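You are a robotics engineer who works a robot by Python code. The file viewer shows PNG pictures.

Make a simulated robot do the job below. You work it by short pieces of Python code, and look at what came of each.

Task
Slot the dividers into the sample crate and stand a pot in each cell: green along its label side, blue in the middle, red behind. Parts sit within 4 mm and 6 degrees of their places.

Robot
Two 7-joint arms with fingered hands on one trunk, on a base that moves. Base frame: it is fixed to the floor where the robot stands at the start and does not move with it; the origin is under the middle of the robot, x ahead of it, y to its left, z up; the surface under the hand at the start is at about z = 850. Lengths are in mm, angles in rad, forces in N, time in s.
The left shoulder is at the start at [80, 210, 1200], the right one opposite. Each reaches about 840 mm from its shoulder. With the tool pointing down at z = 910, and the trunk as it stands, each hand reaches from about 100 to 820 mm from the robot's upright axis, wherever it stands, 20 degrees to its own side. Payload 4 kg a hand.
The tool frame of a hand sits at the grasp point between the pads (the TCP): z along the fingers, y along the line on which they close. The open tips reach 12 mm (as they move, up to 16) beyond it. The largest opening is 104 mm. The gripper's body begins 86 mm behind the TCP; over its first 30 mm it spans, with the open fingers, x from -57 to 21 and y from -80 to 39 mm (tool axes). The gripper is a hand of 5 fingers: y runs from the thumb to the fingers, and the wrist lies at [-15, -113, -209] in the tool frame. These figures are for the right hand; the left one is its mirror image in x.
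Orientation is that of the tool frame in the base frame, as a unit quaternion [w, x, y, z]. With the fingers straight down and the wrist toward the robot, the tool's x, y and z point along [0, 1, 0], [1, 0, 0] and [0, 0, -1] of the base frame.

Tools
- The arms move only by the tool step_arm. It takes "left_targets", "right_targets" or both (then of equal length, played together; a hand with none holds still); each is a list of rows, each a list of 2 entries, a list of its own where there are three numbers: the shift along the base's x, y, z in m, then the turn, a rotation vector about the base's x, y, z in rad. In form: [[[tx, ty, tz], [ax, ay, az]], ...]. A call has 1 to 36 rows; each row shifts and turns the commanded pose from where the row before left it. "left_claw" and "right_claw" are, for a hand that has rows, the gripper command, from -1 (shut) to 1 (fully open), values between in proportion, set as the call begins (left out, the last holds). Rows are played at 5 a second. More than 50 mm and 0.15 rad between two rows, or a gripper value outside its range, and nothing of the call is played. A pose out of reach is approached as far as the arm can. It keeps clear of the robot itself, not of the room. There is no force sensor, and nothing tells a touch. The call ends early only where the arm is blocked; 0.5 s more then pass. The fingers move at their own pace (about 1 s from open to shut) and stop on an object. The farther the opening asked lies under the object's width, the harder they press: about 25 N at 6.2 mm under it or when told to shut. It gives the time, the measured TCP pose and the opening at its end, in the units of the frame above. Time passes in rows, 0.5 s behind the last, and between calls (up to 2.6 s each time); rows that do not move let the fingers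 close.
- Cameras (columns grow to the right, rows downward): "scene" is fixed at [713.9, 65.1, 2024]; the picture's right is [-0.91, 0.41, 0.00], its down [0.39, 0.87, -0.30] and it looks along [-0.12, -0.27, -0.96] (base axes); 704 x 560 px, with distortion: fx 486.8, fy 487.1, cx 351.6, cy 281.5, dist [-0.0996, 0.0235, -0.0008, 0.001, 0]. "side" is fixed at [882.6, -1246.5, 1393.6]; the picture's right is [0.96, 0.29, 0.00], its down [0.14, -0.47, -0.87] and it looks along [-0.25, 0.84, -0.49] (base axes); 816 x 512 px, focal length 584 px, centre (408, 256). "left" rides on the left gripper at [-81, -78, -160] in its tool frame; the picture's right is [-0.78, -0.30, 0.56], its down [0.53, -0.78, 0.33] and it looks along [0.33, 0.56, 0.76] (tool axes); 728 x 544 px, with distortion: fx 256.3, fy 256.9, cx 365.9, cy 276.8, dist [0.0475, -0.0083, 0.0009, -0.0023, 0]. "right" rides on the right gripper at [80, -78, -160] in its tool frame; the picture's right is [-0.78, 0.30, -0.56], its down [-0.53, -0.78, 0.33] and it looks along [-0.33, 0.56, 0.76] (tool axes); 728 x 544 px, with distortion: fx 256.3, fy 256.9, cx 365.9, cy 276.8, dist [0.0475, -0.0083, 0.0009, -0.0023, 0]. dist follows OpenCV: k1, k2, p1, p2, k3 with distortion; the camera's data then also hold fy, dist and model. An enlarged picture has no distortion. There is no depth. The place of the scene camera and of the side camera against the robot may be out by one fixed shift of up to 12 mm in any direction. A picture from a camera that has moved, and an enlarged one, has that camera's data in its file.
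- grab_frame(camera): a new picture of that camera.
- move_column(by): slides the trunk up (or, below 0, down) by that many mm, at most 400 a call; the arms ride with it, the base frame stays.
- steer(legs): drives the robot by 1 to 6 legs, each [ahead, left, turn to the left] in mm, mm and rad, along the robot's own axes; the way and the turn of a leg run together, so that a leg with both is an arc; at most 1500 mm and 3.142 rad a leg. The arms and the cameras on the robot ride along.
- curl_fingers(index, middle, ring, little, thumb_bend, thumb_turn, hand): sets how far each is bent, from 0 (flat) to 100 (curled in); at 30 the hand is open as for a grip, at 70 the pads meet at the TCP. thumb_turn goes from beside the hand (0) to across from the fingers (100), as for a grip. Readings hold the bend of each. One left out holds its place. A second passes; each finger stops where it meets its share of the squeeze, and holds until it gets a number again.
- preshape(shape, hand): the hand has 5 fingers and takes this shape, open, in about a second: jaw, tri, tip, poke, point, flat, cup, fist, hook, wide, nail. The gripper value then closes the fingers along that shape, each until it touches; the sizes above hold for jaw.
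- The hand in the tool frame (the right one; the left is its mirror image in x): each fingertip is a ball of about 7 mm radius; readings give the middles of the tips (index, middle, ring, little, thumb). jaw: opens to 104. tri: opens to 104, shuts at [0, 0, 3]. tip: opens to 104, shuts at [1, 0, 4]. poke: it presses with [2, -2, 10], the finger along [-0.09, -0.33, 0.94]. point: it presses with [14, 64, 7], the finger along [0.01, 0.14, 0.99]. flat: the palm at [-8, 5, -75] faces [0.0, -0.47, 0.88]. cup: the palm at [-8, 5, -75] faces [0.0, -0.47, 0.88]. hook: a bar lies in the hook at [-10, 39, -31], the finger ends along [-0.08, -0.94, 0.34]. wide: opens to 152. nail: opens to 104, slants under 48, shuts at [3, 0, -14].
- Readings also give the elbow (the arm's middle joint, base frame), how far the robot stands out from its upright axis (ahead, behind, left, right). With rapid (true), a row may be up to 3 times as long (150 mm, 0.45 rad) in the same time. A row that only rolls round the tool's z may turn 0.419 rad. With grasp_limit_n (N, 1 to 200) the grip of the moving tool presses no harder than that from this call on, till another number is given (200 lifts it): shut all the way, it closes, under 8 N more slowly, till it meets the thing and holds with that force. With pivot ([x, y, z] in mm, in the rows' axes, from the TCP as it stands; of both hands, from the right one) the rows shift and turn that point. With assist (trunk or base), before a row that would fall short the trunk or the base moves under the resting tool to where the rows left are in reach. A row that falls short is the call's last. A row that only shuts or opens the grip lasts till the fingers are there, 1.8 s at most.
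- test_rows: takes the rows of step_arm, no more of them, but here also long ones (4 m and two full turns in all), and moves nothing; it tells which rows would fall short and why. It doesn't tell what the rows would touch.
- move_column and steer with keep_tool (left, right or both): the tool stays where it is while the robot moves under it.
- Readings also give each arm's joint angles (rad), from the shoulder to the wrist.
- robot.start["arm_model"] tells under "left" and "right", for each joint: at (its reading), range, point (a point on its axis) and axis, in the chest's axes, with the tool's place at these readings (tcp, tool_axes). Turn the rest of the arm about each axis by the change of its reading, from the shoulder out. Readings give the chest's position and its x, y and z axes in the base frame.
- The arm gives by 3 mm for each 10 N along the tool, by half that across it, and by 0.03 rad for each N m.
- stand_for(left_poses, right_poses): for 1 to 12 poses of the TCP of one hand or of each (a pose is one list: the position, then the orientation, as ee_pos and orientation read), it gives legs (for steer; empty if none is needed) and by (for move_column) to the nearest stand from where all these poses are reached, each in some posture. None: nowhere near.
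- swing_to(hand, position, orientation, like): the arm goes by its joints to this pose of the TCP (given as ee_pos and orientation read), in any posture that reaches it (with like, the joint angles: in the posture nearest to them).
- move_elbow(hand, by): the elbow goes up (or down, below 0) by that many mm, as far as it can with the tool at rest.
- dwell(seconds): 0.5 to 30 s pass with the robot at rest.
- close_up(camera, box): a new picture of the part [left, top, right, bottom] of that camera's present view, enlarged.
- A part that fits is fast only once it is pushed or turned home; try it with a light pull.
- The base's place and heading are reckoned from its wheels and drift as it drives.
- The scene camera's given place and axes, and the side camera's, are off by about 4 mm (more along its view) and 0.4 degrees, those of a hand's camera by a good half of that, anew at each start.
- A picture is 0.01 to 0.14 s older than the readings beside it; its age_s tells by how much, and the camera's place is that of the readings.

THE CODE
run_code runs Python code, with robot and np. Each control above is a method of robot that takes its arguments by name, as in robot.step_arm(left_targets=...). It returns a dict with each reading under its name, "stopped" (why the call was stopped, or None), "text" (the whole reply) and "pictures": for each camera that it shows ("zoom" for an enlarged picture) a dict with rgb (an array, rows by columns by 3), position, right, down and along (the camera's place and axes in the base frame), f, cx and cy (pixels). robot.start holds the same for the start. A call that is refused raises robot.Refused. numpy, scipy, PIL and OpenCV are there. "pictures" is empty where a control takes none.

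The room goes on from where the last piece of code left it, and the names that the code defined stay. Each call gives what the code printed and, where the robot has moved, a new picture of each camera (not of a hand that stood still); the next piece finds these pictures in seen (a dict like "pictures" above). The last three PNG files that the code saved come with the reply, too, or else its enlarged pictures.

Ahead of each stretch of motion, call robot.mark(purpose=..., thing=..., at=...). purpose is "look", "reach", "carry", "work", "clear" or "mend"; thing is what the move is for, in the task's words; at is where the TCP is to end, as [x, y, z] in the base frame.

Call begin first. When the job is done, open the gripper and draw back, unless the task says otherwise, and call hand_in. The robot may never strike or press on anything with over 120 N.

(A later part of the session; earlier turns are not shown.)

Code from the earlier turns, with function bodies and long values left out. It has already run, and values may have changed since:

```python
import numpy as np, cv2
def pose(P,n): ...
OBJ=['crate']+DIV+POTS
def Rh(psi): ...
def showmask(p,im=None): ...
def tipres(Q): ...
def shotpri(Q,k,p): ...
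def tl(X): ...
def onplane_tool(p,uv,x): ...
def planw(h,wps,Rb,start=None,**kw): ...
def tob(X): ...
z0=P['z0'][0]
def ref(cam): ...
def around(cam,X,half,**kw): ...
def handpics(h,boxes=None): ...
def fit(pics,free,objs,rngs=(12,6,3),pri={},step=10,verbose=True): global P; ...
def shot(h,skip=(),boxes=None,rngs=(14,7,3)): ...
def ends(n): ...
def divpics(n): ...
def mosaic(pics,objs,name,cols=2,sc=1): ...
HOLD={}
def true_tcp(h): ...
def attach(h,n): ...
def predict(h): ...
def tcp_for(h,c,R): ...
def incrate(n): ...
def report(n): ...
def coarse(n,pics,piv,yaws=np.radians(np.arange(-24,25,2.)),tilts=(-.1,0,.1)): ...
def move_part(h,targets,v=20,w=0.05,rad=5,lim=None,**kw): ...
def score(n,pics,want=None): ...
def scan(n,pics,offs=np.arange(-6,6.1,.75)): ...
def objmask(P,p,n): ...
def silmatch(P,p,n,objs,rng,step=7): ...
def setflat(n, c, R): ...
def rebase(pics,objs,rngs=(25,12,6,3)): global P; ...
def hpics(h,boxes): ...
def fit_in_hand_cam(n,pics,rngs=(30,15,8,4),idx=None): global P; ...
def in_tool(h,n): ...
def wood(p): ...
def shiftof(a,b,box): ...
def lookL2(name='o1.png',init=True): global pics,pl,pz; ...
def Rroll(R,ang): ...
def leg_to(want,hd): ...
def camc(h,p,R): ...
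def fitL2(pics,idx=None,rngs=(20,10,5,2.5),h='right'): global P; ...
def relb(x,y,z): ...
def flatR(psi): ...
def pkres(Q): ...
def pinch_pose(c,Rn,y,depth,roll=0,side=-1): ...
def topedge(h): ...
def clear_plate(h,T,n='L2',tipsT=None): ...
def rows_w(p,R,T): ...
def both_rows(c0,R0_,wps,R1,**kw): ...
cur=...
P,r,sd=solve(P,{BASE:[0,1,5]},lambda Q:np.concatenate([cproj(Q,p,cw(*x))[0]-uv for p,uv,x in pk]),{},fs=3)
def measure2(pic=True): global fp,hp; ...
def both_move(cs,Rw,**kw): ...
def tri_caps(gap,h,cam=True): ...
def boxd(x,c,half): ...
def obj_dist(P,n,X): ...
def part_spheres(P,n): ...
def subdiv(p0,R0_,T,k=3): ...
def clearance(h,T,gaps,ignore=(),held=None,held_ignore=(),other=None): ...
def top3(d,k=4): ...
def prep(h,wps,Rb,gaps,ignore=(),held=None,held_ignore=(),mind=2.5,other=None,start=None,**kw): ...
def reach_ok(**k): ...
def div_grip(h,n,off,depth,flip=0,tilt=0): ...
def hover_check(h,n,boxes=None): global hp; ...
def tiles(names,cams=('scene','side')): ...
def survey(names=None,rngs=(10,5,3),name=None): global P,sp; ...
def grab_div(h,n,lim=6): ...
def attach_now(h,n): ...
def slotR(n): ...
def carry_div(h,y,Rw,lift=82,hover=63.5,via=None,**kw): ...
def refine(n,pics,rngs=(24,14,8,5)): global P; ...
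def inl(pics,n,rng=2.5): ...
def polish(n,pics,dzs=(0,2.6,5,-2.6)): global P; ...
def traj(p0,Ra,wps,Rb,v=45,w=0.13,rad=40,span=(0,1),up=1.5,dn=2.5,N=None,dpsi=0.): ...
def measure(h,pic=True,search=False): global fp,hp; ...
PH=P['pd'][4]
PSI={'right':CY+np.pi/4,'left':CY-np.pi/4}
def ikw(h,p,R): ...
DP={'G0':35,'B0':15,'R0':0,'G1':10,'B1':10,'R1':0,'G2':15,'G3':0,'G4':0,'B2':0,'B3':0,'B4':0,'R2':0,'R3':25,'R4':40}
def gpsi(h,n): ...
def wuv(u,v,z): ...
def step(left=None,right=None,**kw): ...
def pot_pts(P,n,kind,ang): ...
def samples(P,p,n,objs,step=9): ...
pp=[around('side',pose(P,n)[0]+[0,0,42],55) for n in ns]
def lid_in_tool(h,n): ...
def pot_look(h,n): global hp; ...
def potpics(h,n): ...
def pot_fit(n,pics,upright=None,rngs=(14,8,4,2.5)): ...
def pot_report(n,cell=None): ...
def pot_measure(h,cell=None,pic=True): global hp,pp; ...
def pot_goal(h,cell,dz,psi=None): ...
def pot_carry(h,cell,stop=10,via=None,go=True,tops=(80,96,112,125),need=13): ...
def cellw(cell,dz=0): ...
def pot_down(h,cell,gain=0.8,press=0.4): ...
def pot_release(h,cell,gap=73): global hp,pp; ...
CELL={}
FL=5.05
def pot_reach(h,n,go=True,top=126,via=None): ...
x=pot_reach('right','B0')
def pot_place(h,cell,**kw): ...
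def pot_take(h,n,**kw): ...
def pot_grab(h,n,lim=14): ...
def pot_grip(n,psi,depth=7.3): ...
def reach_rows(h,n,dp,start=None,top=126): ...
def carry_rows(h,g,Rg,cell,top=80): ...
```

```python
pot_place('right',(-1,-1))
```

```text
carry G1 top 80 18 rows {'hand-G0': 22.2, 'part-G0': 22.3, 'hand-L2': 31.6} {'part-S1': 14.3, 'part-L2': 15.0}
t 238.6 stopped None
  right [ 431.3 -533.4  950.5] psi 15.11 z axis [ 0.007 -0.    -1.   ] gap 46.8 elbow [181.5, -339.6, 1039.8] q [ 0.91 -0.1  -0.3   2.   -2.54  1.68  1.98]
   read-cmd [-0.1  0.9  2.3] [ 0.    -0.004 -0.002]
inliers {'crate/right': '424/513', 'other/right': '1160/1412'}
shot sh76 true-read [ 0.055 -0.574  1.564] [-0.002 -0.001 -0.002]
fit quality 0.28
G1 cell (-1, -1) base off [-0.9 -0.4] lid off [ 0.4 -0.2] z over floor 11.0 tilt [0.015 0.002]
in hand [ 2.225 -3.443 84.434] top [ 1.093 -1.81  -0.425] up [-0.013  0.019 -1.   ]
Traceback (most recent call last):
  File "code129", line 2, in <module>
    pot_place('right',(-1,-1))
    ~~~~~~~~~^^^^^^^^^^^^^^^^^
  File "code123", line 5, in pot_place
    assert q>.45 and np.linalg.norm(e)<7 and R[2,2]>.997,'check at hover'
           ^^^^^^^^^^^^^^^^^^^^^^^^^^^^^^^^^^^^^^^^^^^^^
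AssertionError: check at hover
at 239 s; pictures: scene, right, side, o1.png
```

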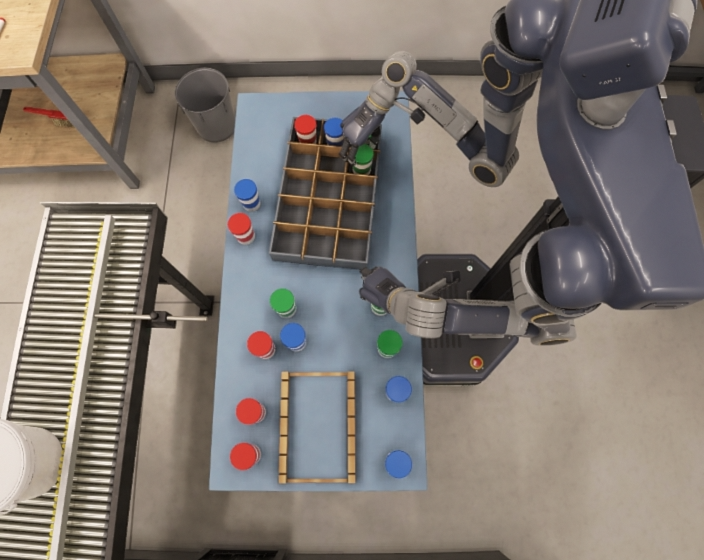

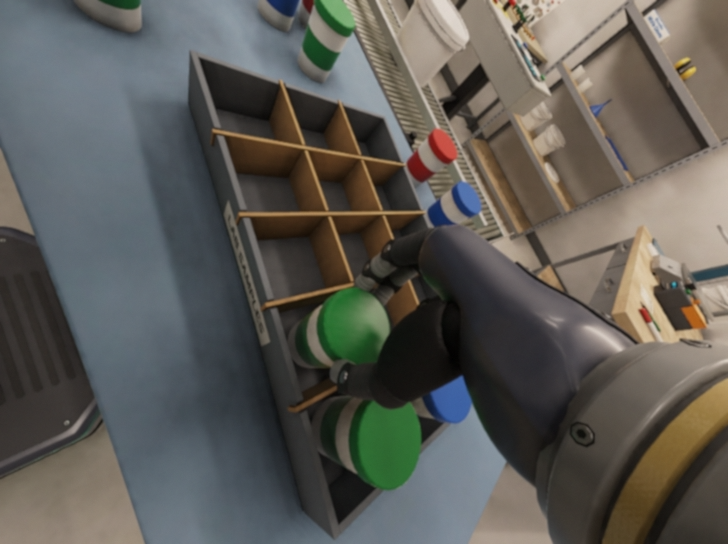

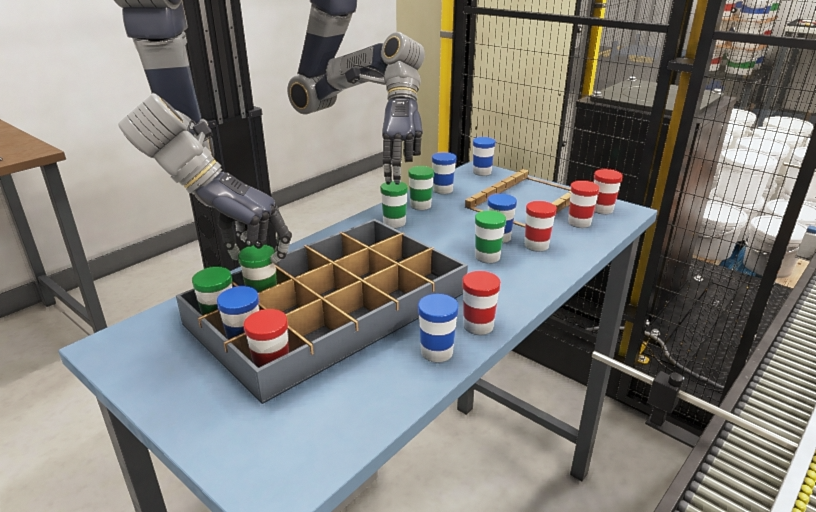

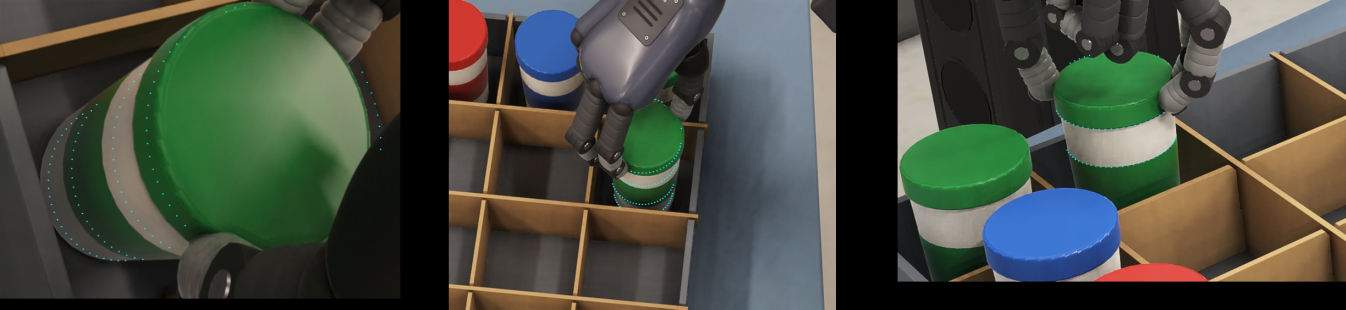

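```python
def pot_fit(n,pics,upright=None,rngs=(14,8,4,2.5)):
    if upright is not None: P[n][2]=upright; P[n][3:5]=0
    p0=P[n].copy(); best=None
    for d in [(0,0,0)]+[(x,y,z) for z in((0,-4) if upright is None else (0,)) for x,y in((0,0),(-3,0),(3,0),(0,3),(0,-3))][1:]:
        P[n]=p0+np.r_[d,0,0,0]
        fit(pics,{n:[0,1] if upright is not None else [0,1,2,3,4]},[n],rngs=rngs,pri={n:(p0,[8,8,4,.08,.08,1])},verbose=False)
        q=inl(pics,n)
        if best is None or q>best[0]: best=(q,P[n].copy())
        if q>.62: break
    P[n]=best[1]; return best[0]
print(pot_fit('G1',pp)); pot_report('G1',(-1,-1)); attach('right','G1'); mosaic(pp,['G1'],'o1.png',cols=3,sc=.55); print(cur['right_fingertips'])
survey([n for n in OBJ if n!='G1'])
for n,c in CELL.items(): pot_report(n,c)
```

```text
0.7142760774793414
G1 cell (-1, -1) base off [-2.3  0.7] lid off [-1.9  1. ] z over floor 9.5 tilt [0.005 0.004]
in hand [ 3.93  -3.681 85.95 ] top [ 3.502 -2.548  1.076] up [-0.005  0.013 -1.   ]
[[9.2, 30.2, 3.6], [-8.4, 30.5, 3.6], [-24.7, -5.0, -64.7], [-37.7, -5.1, -70.9], [1.4, -33.7, 3.6]]
crate:0.1mm q0.95/1325; L1:0.0mm q0.97/544; S0:0.1mm q0.98/159; S1:0.0mm q0.99/343; S2:0.0mm q0.99/372; S3:0.0mm q0.99/294; G0:0.4mm q0.98/127; G2:0.0mm q0.95/510; G3:0.1mm q0.98/292; G4:0.1mm q0.94/415; B0:0.1mm q0.97/233; B1:0.0mm q0.95/313; B2:0.1mm q0.94/524; B3:0.1mm q0.89/339; B4:0.1mm q0.98/333; R0:0.1mm q0.96/296; R1:0.1mm q0.97/352; R2:0.0mm q0.95/646; R3:0.0mm q0.92/394; R4:0.0mm q0.91/251; L2:0.0mm q0.95/420
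G0 cell (-1, -2) base off [-0.2 -0.3] lid off [-0.2 -0.3] z over floor -0.0 tilt [0. 0.]
B0 cell (0, -2) base off [-0.4  0.8] lid off [-0.4  0.8] z over floor -0.0 tilt [0. 0.]
R0 cell (1, -2) base off [ 0.4 -0.8] lid off [ 0.4 -0.8] z over floor -0.0 tilt [0. 0.]
at 239 s; pictures: o1.png
```

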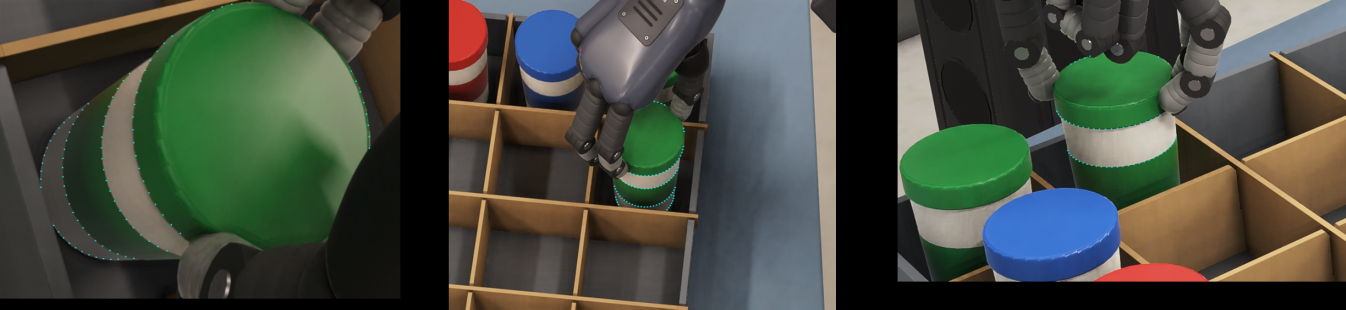

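```python
def pot_finish(h,cell):
    n=HOLD[h][0]; q,e=pot_down(h,cell); c,R=incrate(n)
    assert q>.45 and np.linalg.norm(e)<2.3 and abs(c[2]-FL)<1.3 and R[2,2]>.999,'check when down'
    q,e=pot_release(h,cell); assert q>.45 and np.linalg.norm(e)<2.6,'check after release'
def pot_grip(n,psi,depth=9.0):
    Rg=Rh(psi); return pose(P,n)[0]+[0,0,PH-depth]-Rg@[0,-1.2,3.5],Rg
def lid_in_tool(h,n):
    a,Ra=true_tcp(h); c,Rn=pose(P,n); return Ra.T@(c+Rn@[0,0,PH-9]-a)
pot_finish('right',(-1,-1))
for n,cell in(('B1',(0,-1)),('R1',(1,-1))):
    for dp in(-10,0,10,25):
        r1,g,Rg=reach_rows('right',n,dp); r2=carry_rows('right',g,Rg,cell)
        print(n,dp,len(r1),len(r2),robot.test_rows(right_targets=(r1+r2)[:36])['text'].split('\n')[0][:130])
```

```text
t 239.6 stopped None
  right [ 431.3 -534.   940. ] psi 15.11 z axis [ 0.008  0.001 -1.   ] gap 47.3 elbow [182.2, -335.6, 1038.1] q [ 0.91 -0.1  -0.29  1.97 -2.54  1.65  1.96]
   read-cmd [-0.8  1.5  1.7] [ 0.001 -0.    -0.003]
inliers {'crate/right': '438/529', 'other/right': '1112/1311'}
shot sh77 true-read [ 0.288 -0.93  -0.846] [-0.    -0.001 -0.001]
fit quality 0.79
G1 cell (-1, -1) base off [-0.7  0.2] lid off [-0.5 -0.2] z over floor 0.1 tilt [ 0.002 -0.005]
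in hand [ 3.295 -2.942 82.388] top [ 2.762 -2.311 -2.491] up [-0.006  0.007 -1.   ]
t 241.1 stopped None
  right [ 431.1 -534.3  939.8] psi 15.12 z axis [ 0.008 -0.003 -1.   ] gap 74.5 elbow [182.2, -335.6, 1038.1] q [ 0.91 -0.1  -0.29  1.97 -2.54  1.65  1.96]
   read-cmd [-1.   1.2  1.5] [-0.003  0.001 -0.003]
inliers {'crate/right': '435/527', 'other/right': '1080/1271'}
shot sh78 true-read [ 0.319 -0.978 -0.869] [-0.    -0.001 -0.001]
G1 cell (-1, -1) base off [-0.8  0.2] lid off [-0.7  0.3] z over floor 0.0 tilt [0.001 0.002]
fit quality 0.78
G1 cell (-1, -1) base off [-0.8  0.3] lid off [-0.8  0.3] z over floor -0.0 tilt [0. 0.]
B1 -10 13 13 every row is in reach
B1 0 13 13 every row is in reach
B1 10 13 13 every row is in reach
B1 25 13 13 every row is in reach
R1 -10 14 14 every row is in reach
R1 0 14 14 every row is in reach
R1 10 14 14 every row is in reach
R1 25 14 14 right hand would fall short: row 9, 10 (row 9: joint 5, 7 at its end (1 is at the shoulder); short by 36.0 mm and 0.07 rad; anothe
at 241 s; pictures: scene, right, side, o1.png
```

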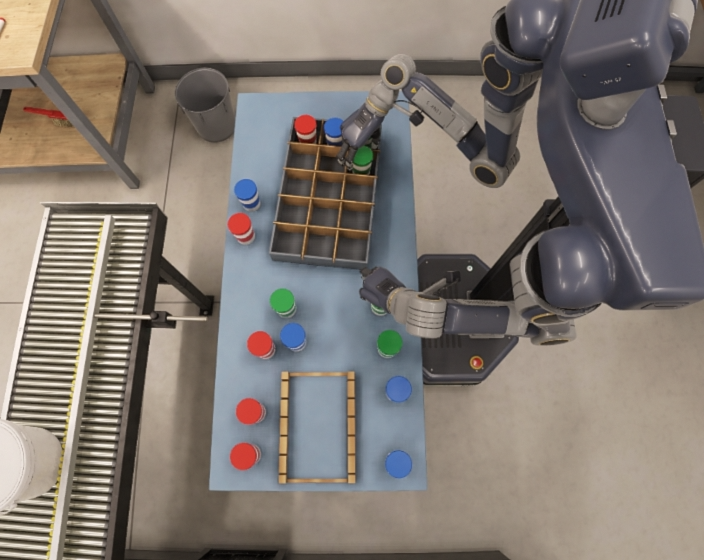

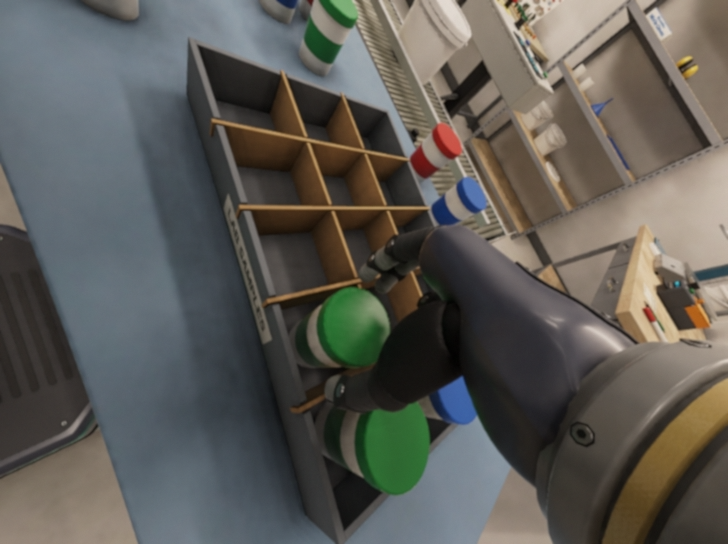

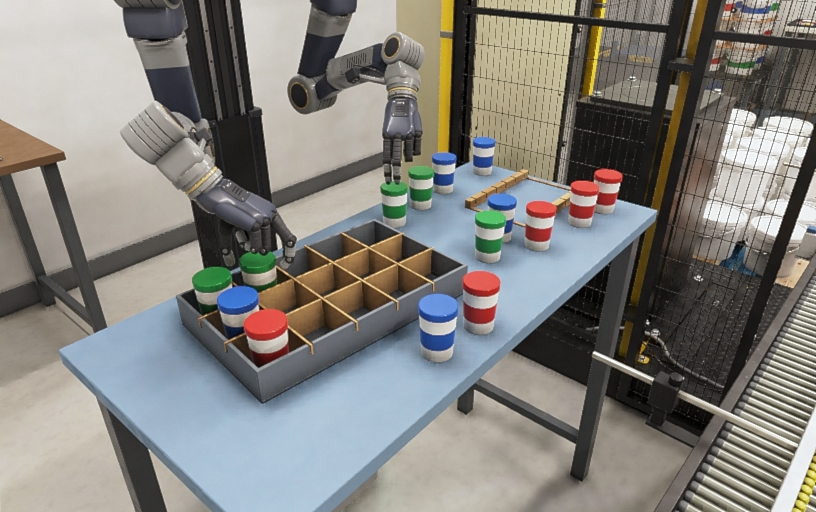

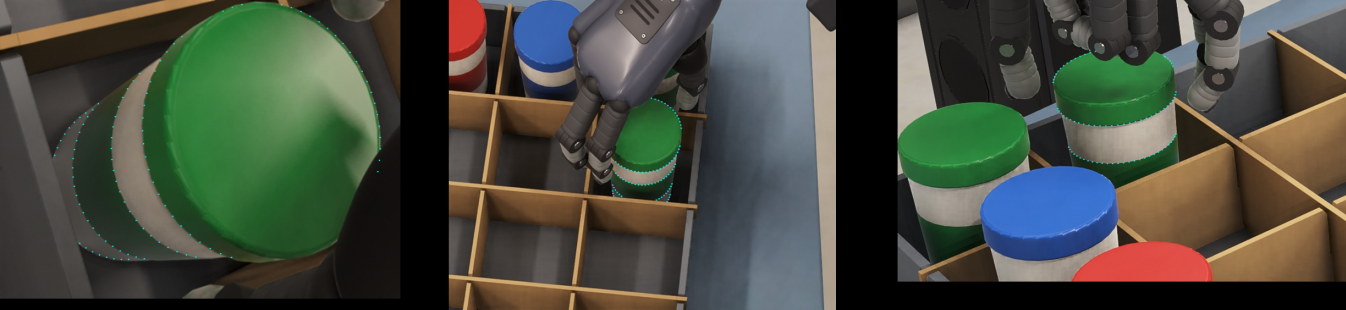

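```python
DP.update(B1=-10,R1=-10)
pot_take('right','B1')
pot_place('right',(0,-1))
```

```text
B1:0.0mm q0.95/295
right 13 rows; clearance {'hand-G1': 6.8, 'hand-B1': 7.4, 'hand-G0': 16.7, 'hand-R1': 19.3}
t 244.2 stopped None
  right [ 734.7 -564.1  932.4] psi 24.75 z axis [-0.002  0.001 -1.   ] gap 74.5 elbow [353.8, -520.0, 1122.5] q [ 0.28  0.83 -0.45  0.8  -2.32  1.15  2.23]
   read-cmd [-1.6  2.2  2.1] [-0.002  0.001 -0.006]
B1:0.0mm q0.95/265
inliers {'crate/right': '209/244', 'other/right': '888/982'}
shot sh79 true-read [ 0.482 -1.199 -2.268] [ 0.002 -0.    -0.   ]
B1 lid middle in tool [-0.8 -1.1  2.7] (want 0,0.5,3.3)
t 246.3 stopped None
  right [ 734.5 -564.4  932.3] psi 24.75 z axis [-0.002  0.001 -1.   ] gap 48.0 elbow [353.8, -520.0, 1122.5] q [ 0.28  0.83 -0.46  0.8  -2.32  1.15  2.24]
   read-cmd [-1.8  1.9  2. ] [-0.002  0.001 -0.006]
  tips [[9.4, 28.4, 3.1], [-9.1, 30.1, 4.1], [0.2, -34.8, 3.0]]
inliers {'crate/right': '209/244', 'other/right': '686/782'}
shot sh80 true-read [ 0.414 -1.246 -2.315] [ 0.002 -0.    -0.001]
fit quality 0.79
B1 at [ 907.6 -231.2] z 0.0 tilt [ 0.    -0.001]
in hand [-0.982 -1.378 78.39 ] top [-0.753 -1.413 -6.492] up [ 0.003 -0.    -1.   ]
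carry B1 top 80 13 rows {'part-B0': 21.0, 'hand-B0': 22.0, 'hand-G1': 22.1} {'part-L1': 13.7, 'part-S1': 15.3}
t 249.3 stopped None
  right [ 496.9 -569.6  947.5] psi 15.21 z axis [ 0.003  0.    -1.   ] gap 47.5 elbow [199.7, -411.4, 1037.4] q [ 0.84  0.16 -0.41  1.77 -2.51  1.57  2.15]
   read-cmd [-2.3  2.   2.1] [-0.002 -0.003 -0.002]
inliers {'crate/right': '403/465', 'other/right': '1441/1701'}
shot sh81 true-read [ 0.46   0.043 -1.313] [ 0.002 -0.    -0.002]
fit quality 0.76
B1 cell (0, -1) base off [-1.   0.1] lid off [-0.8 -0.9] z over floor 9.6 tilt [ 0.002 -0.012]
in hand [-1.64  -2.201 79.948] top [-2.386 -2.49  -4.931] up [-0.009 -0.003 -1.   ]
t 250.4 stopped None
  right [ 497.8 -568.9  937.4] psi 15.27 z axis [-0.    -0.007 -1.   ] gap 47.5 elbow [199.0, -407.5, 1038.7] q [ 0.83  0.14 -0.42  1.75 -2.52  1.54  2.14]
   read-cmd [-2.4  2.4  2.1] [-0.001 -0.003 -0.001]
inliers {'crate/right': '405/467', 'other/right': '1397/1648'}
shot sh82 true-read [ 0.682 -1.349 -1.276] [ 0.002 -0.001 -0.   ]
fit quality 0.79
B1 cell (0, -1) base off [-0.4  1.2] lid off [-0.   0.8] z over floor 0.2 tilt [ 0.004 -0.004]
in hand [ 0.187 -1.526 79.317] top [-0.76  -1.648 -5.561] up [-0.011 -0.001 -1.   ]
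t 251.9 stopped None
  right [ 497.7 -569.4  936.9] psi 15.27 z axis [ 0.001 -0.006 -1.   ] gap 72.8 elbow [197.7, -408.9, 1037.2] q [ 0.83  0.14 -0.42  1.75 -2.52  1.54  2.14]
   read-cmd [-2.5  1.9  1.6] [ 0.001 -0.004 -0.001]
inliers {'crate/right': '397/467', 'other/right': '1355/1604'}
shot sh83 true-read [ 0.644 -1.312 -1.316] [ 0.002 -0.001 -0.   ]
B1 cell (0, -1) base off [-0.4  1.1] lid off [-0.2  1.3] z over floor 0.1 tilt [0.003 0.003]
fit quality 0.73
B1 cell (0, -1) base off [-0.2  1.3] lid off [-0.2  1.3] z over floor -0.0 tilt [0. 0.]
at 252 s; pictures: scene, right, side, o1.png
```

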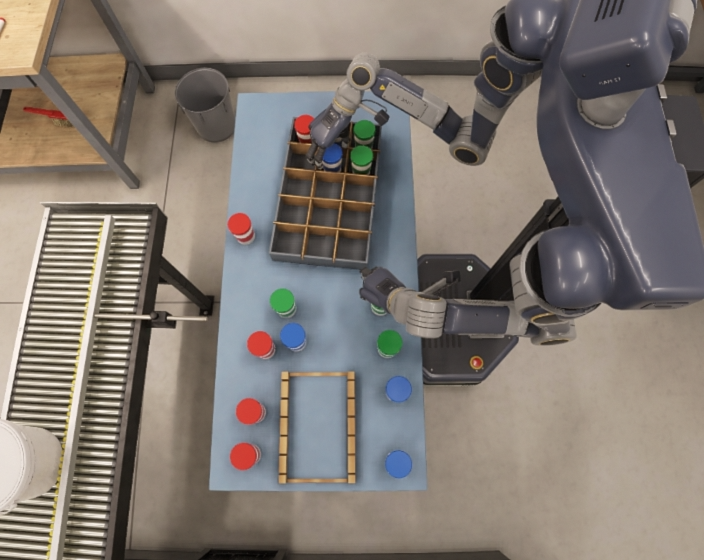

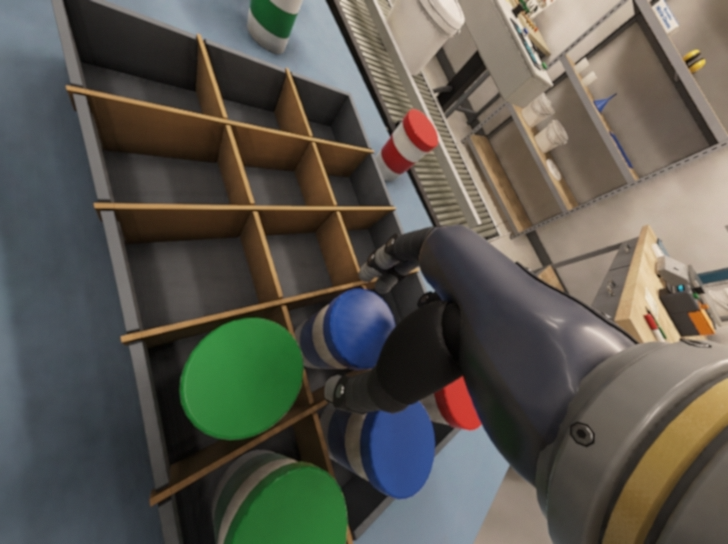

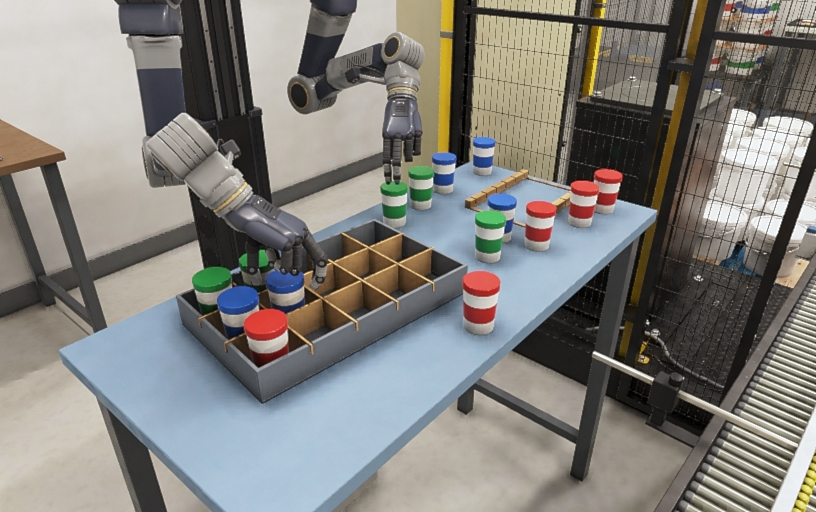

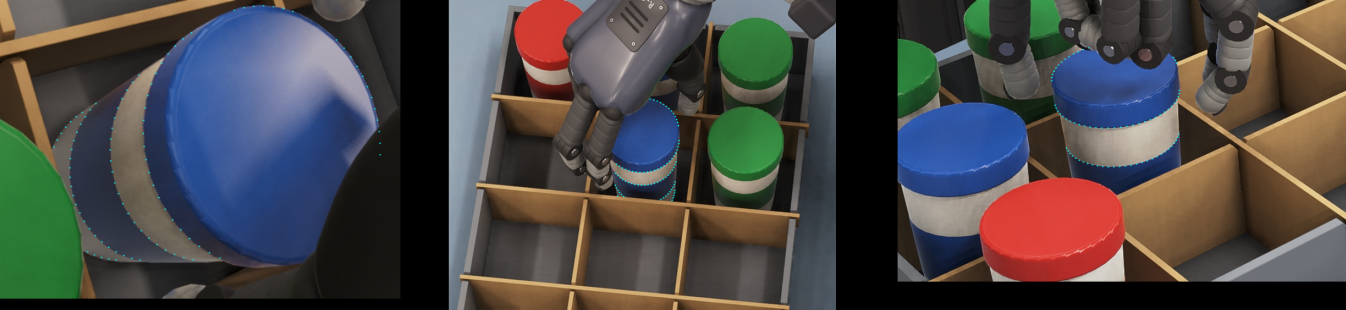

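```python
pot_take('right','R1')
pot_place('right',(1,-1))
```

```text
R1:0.0mm q0.95/290
right 12 rows; clearance {'hand-B1': 7.4, 'hand-R1': 7.4, 'hand-B0': 19.0, 'hand-G1': 19.1}
t 254.7 stopped None
  right [ 782.3 -482.   932.6] psi 24.50 z axis [ 0.001 -0.003 -1.   ] gap 72.8 elbow [385.5, -498.6, 1128.2] q [ 0.09  0.88 -0.52  0.74 -2.35  1.03  2.42]
   read-cmd [-1.3  1.8  1.9] [ 0.001 -0.006 -0.009]
R1:0.0mm q0.91/272
inliers {'other/right': '517/569', 'crate/right': '143/166'}
shot sh84 true-read [ 0.531 -0.88  -0.281] [ 0.001 -0.002  0.002]
R1 lid middle in tool [ 0.1 -2.3  4.9] (want 0,0.5,3.3)
t 256.6 stopped None
  right [ 782.2 -482.3  932.3] psi 24.50 z axis [ 0.001 -0.003 -1.   ] gap 47.8 elbow [385.5, -498.6, 1128.2] q [ 0.09  0.88 -0.52  0.74 -2.35  1.03  2.42]
   read-cmd [-1.4  1.5  1.6] [ 0.001 -0.006 -0.009]
  tips [[9.2, 27.8, 3.8], [-8.7, 28.9, 4.4], [-0.3, -36.3, 3.1]]
inliers {'other/right': '319/358', 'crate/right': '147/167'}
shot sh85 true-read [ 0.498 -0.702 -0.204] [-0.    -0.003  0.002]
fit quality 0.79
R1 at [ 916.8 -136.8] z 0.1 tilt [-0.001 -0.   ]
in hand [ 0.46  -2.867 80.47 ] top [ 0.134 -2.774 -4.412] up [-0.004  0.001 -1.   ]
carry R1 top 80 14 rows {'part-B1': 22.3, 'part-R0': 22.6, 'hand-R0': 23.4} {'part-S1': 13.5, 'part-crate': 16.0}
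t 259.8 stopped None
  right [ 565.  -610.2  945.6] psi 15.37 z axis [-0.007 -0.002 -1.   ] gap 47.0 elbow [231.2, -485.8, 1055.8] q [ 0.74  0.42 -0.48  1.48 -2.44  1.44  2.26]
   read-cmd [-3.1  1.4 -0.1] [ 0.     0.001 -0.   ]
inliers {'crate/right': '319/351', 'other/right': '1407/1662'}
shot sh86 true-read [ 1.964  0.189 -1.201] [ 0.002 -0.     0.   ]
fit quality 0.76
R1 cell (1, -1) base off [-3.  -0.7] lid off [-0.3 -2. ] z over floor 8.9 tilt [ 0.032 -0.016]
in hand [ 1.1   -4.903 78.889] top [-1.668 -4.515 -5.948] up [-0.033  0.005 -0.999]
t 260.9 stopped None
  right [ 567.3 -609.8  938.4] psi 15.44 z axis [ 0.007 -0.023 -1.   ] gap 47.0 elbow [232.5, -475.6, 1056.3] q [ 0.74  0.4  -0.48  1.48 -2.46  1.4   2.23]
   read-cmd [-2.1  0.8  2. ] [0.003 0.002 0.001]
inliers {'crate/right': '297/330', 'other/right': '1351/1587'}
shot sh87 true-read [ 0.601  0.655 -0.45 ] [-0.001 -0.001  0.001]
fit quality 0.76
R1 cell (1, -1) base off [-0.3 -0.2] lid off [ 0.5 -0.5] z over floor 0.7 tilt [ 0.009 -0.004]
in hand [ 1.098 -4.465 80.659] top [-1.884 -4.035 -4.17 ] up [-0.035  0.005 -0.999]
t 262.4 stopped None
  right [ 567.5 -609.3  938.7] psi 15.37 z axis [ 0.007 -0.023 -1.   ] gap 74.0 elbow [232.5, -475.6, 1056.3] q [ 0.74  0.4  -0.48  1.48 -2.46  1.4   2.24]
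   read-cmd [-1.9  1.3  2.3] [ 0.003  0.002 -0.   ]
inliers {'crate/right': '304/335', 'other/right': '1324/1558'}
shot sh88 true-read [ 1.196  1.087 -2.098] [0.001 0.001 0.   ]
R1 cell (1, -1) base off [ 0.9 -0.6] lid off [ 1.  -0.4] z over floor 0.0 tilt [0.002 0.002]
fit quality 0.73
R1 cell (1, -1) base off [ 1.  -0.5] lid off [ 1.  -0.5] z over floor -0.0 tilt [0. 0.]
at 262 s; pictures: scene, right, side, o1.png
```

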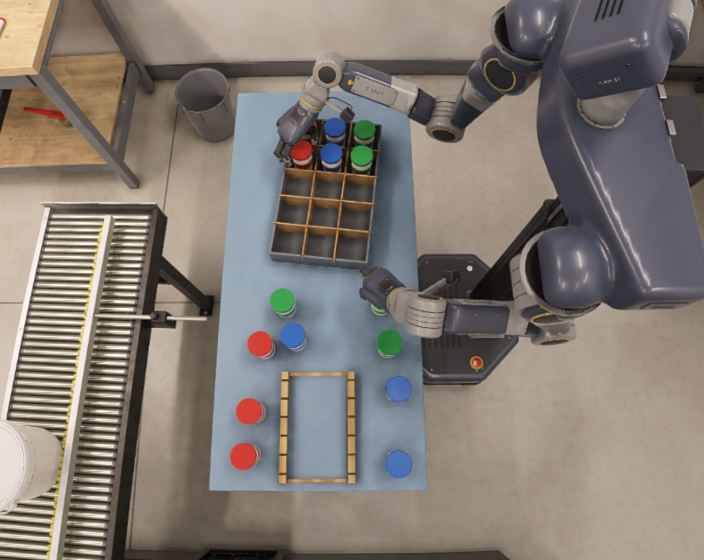

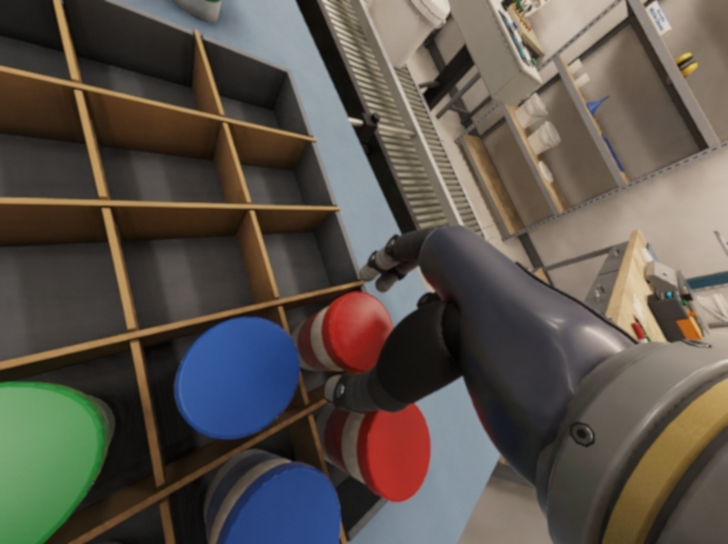

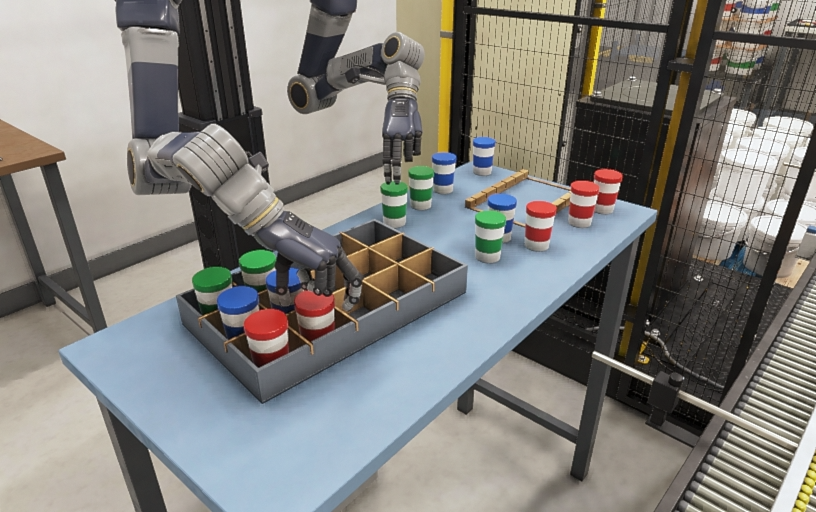

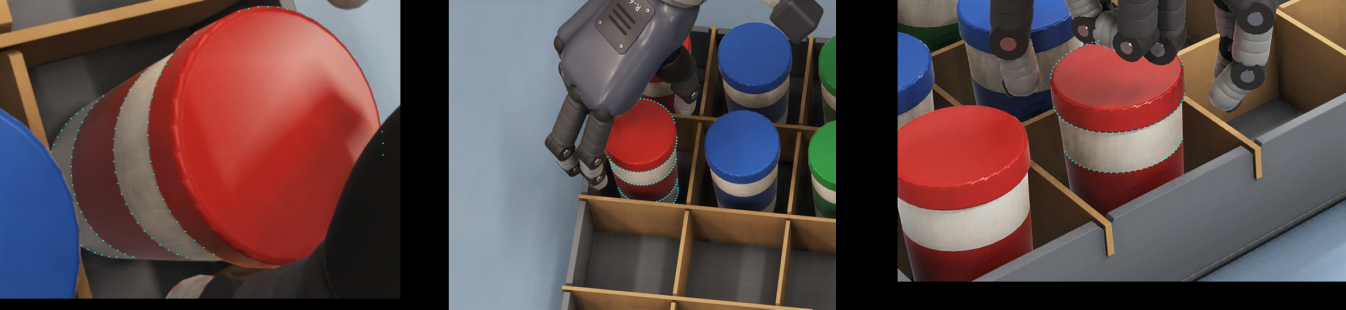

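```python
a,Ra=true_tcp('right'); end=wuv(610,-520,z0+185)
rows=prep('right',[np.r_[a[:2],z0+150],end],Rh(PSI['right']-.2),[74],v=36,w=0.1,rad=[(40,50)],span=(.2,1),up=2,dn=3,mind=4); reach_ok(right=rows)
robot.mark(purpose='clear',thing='red pot',at=tob(end)); step(right=rows)
survey(['G3','G4','R1','B1']); pot_look('left','G3')
g,Rg=pot_grip('G3',gpsi('left','G3'))
rows=prep('left',[g+[0,0,22],g],Rg,[75],v=15,w=0.05,rad=8,mind=3); reach_ok(left=rows)
robot.mark(purpose='reach',thing='green pot',at=tob(g)); step(left=rows)
x=pot_look('left','G3')-[0,-1.2,3.5]; assert np.abs(x).max()<3.2
pot_grab('left','G3')
```

```text
right 11 rows; clearance {'hand-R1': 3.5, 'hand-B1': 19.2, 'hand-S1': 21.7, 'hand-crate': 22.2}
Traceback (most recent call last):
  File "code134", line 3, in <module>
    rows=prep('right',[np.r_[a[:2],z0+150],end],Rh(PSI['right']-.2),[74],v=36,w=0.1,rad=[(40,50)],span=(.2,1),up=2,dn=3,mind=4); reach_ok(right=rows)
  File "code77", line 7, in prep
    assert min(d.values())>=mind,'too close'
           ^^^^^^^^^^^^^^^^^^^^^
AssertionError: too close
at 262 s; pictures: none, as the robot has not moved
```

```python
rows=prep('right',[np.r_[a[:2],z0+150]+Ra@[0,-3,0],end],Rh(PSI['right']-.2),[74],v=36,w=0.1,rad=[(30,50)],span=(.25,1),up=2,dn=3,mind=3.4); reach_ok(right=rows)
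robot.mark(purpose='clear',thing='red pot',at=tob(end)); step(right=rows)
survey(['G3','G4','R1','B1']); pot_look('left','G3')
g,Rg=pot_grip('G3',gpsi('left','G3'))
rows=prep('left',[g+[0,0,22],g],Rg,[75],v=15,w=0.05,rad=8,mind=3); reach_ok(left=rows)
robot.mark(purpose='reach',thing='green pot',at=tob(g)); step(left=rows)
x=pot_look('left','G3')-[0,-1.2,3.5]; assert np.abs(x).max()<3.2
pot_grab('left','G3')
```

```text
right 11 rows; clearance {'hand-R1': 3.6, 'hand-B1': 19.2, 'hand-S1': 21.7, 'hand-crate': 22.2}
t 265.1 stopped None
  right [ 343.9 -713.5 1039.3] psi 3.40 z axis [ 0.004 -0.001 -1.   ] gap 74.2 elbow [175.7, -502.0, 1060.9] q [ 1.29  0.48 -0.29  1.71 -2.28  1.95  2.06]
   read-cmd [-2.6  1.4  3. ] [ 0.003 -0.002 -0.001]
G3:0.1mm q0.98/178; G4:0.0mm q0.93/261; R1:0.1mm q0.96/204; B1:0.1mm q0.95/191
inliers {'crate/left': '317/329', 'other/left': '1192/1261'}
shot sh89 true-read [-1.094  0.308 -0.416] [-0.001  0.002 -0.   ]
G3 lid middle in tool [ 1.5  0.7 39.6] (want 0,0.5,3.3)
left 5 rows; clearance {'hand-G3': 7.4, 'hand-G4': 33.2, 'hand-crate': 50.1, 'hand-table': 67.7}
t 266.6 stopped None
  left [ 539.7 -172.2  934. ] psi -75.29 z axis [ 0.001  0.008 -1.   ] gap 75.4 elbow [252.2, 47.5, 1063.2] q [ 0.02 -0.35  0.02  2.13  0.52 -1.38 -0.93]
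   read-cmd [-1.1 -2.5 -0.4] [-0.001  0.002 -0.005]
inliers {'crate/left': '310/313', 'other/left': '916/970'}
shot sh90 true-read [-0.447  0.832 -0.56 ] [-0.001  0.001  0.   ]
G3 lid middle in tool [-1.  -1.2  6. ] (want 0,0.5,3.3)
t 268.5 stopped None
  left [ 539.6 -171.6  932.7] psi -75.29 z axis [ 0.001  0.008 -1.   ] gap 48.6 elbow [252.2, 47.5, 1063.2] q [ 0.02 -0.35  0.02  2.12  0.52 -1.38 -0.94]
   read-cmd [-1.2 -1.9 -1.7] [-0.001  0.002 -0.005]
  tips [[-9.5, 30.5, 3.6], [9.1, 29.5, 3.3], [0.2, -33.6, 3.2]]
inliers {'crate/left': '315/317', 'other/left': '708/756'}
shot sh91 true-read [ 0.15  -0.067 -0.535] [-0.001  0.     0.001]
fit quality 0.77
G3 at [568.5  54.4] z 0.1 tilt [ 0.003 -0.002]
in hand [-1.889 -2.175 80.55 ] top [-1.65  -2.424 -4.332] up [ 0.003 -0.003 -1.   ]
at 268 s; pictures: scene, right, left, side, o1.png
```

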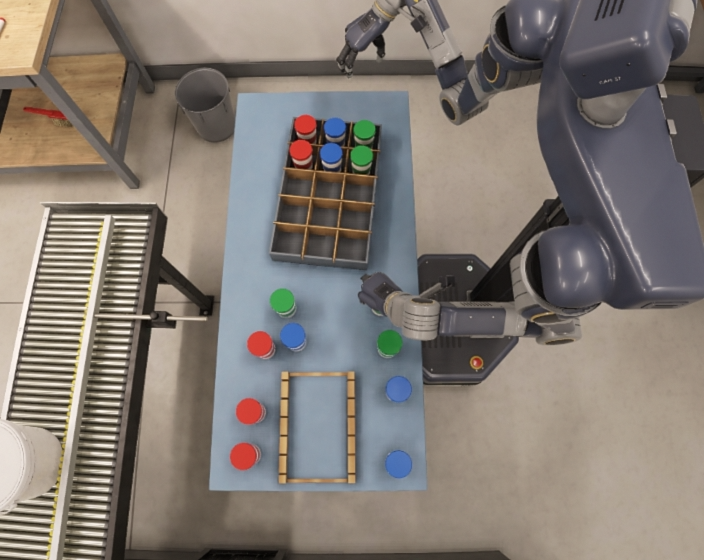

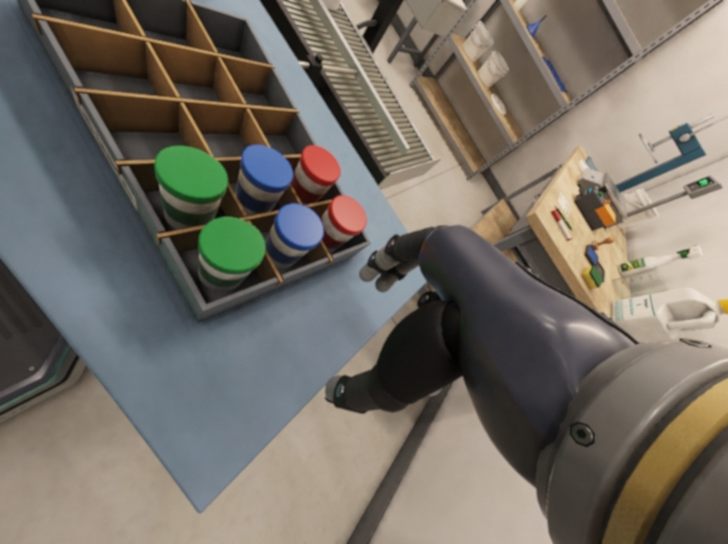

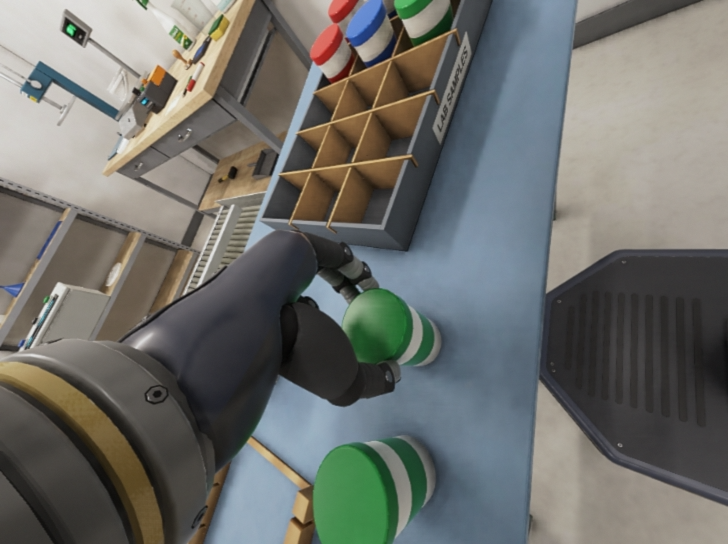

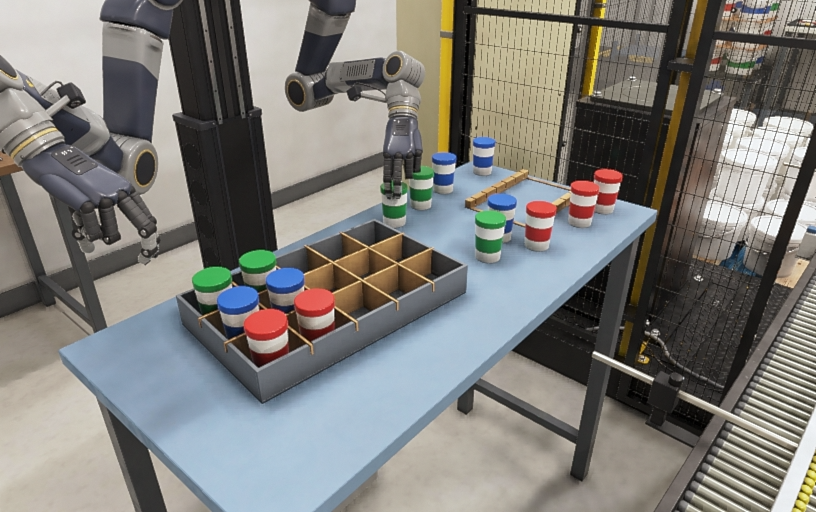

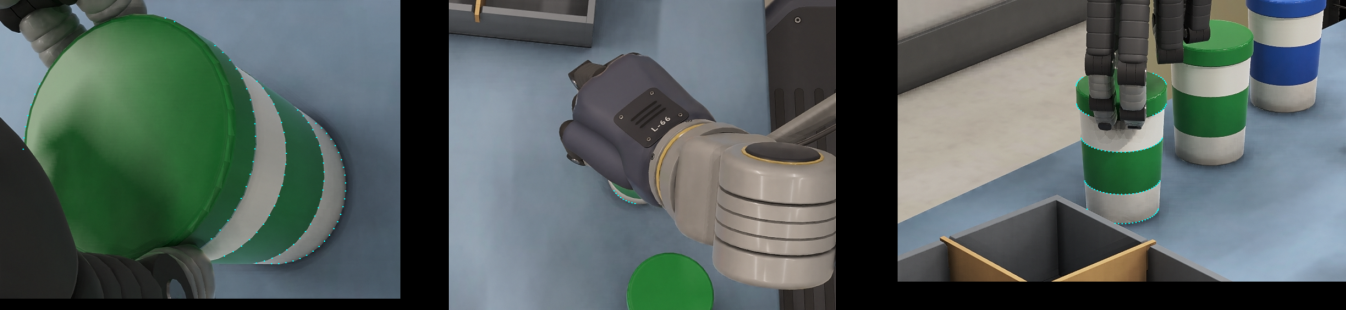

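```python
pot_place('left',(-1,0))
```

```text
carry G3 top 80 15 rows {'hand-G1': 15.2, 'part-G1': 21.5, 'hand-B1': 28.0} {'part-S2': 13.1, 'part-crate': 17.2}
t 272.0 stopped None
  left [ 470.6 -466.5  948.3] psi -75.29 z axis [ 0.001  0.008 -1.   ] gap 47.6 elbow [429.7, -74.6, 1055.2] q [-0.56  0.39 -0.48  1.52  0.08 -1.23  0.16]
   read-cmd [-0.7 -1.3 -1.1] [ 0.002  0.003 -0.008]
inliers {'crate/left': '342/369', 'other/left': '1071/1137'}
shot sh92 true-read [-0.224 -0.908  0.768] [-0.002 -0.002 -0.001]
fit quality 0.75
G3 cell (-1, 0) base off [1.3 0.5] lid off [ 0.4 -0.6] z over floor 10.1 tilt [-0.01  -0.014]
in hand [-0.661 -1.538 82.376] top [-1.709 -1.777 -2.5  ] up [-0.012 -0.003 -1.   ]
t 272.9 stopped None
  left [ 470.8 -467.6  937.9] psi -74.94 z axis [-0.012 -0.002 -1.   ] gap 47.6 elbow [423.7, -68.4, 1049.2] q [-0.55  0.36 -0.47  1.51  0.08 -1.19  0.16]
   read-cmd [-0.3 -3.1 -1. ] [-0.002  0.004 -0.002]
inliers {'crate/left': '325/356', 'other/left': '1006/1083'}
shot sh93 true-read [-1.054  0.124  0.101] [-0.002 -0.001  0.   ]
fit quality 0.74
G3 cell (-1, 0) base off [-1.  0.] lid off [-0.8 -0.2] z over floor -0.1 tilt [ 0.002 -0.003]
in hand [-0.591 -3.147 81.514] top [-1.683 -2.802 -3.361] up [-0.013  0.004 -1.   ]
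t 274.4 stopped None
  left [ 470.2 -466.6  936.2] psi -74.94 z axis [-0.012 -0.002 -1.   ] gap 73.7 elbow [423.7, -68.4, 1049.2] q [-0.55  0.36 -0.47  1.51  0.08 -1.19  0.16]
   read-cmd [-0.9 -2.1 -2.7] [-0.002  0.004 -0.002]
inliers {'crate/left': '323/354', 'other/left': '985/1060'}
shot sh94 true-read [-0.481  0.654 -0.855] [-0.002 -0.001 -0.   ]
G3 cell (-1, 0) base off [-0.9  0.1] lid off [-0.8 -0.2] z over floor -0.1 tilt [ 0.002 -0.003]
fit quality 0.72
G3 cell (-1, 0) base off [-0.9 -0.1] lid off [-0.9 -0.1] z over floor -0.0 tilt [0. 0.]
at 274 s; pictures: scene, left, side, o1.png
```

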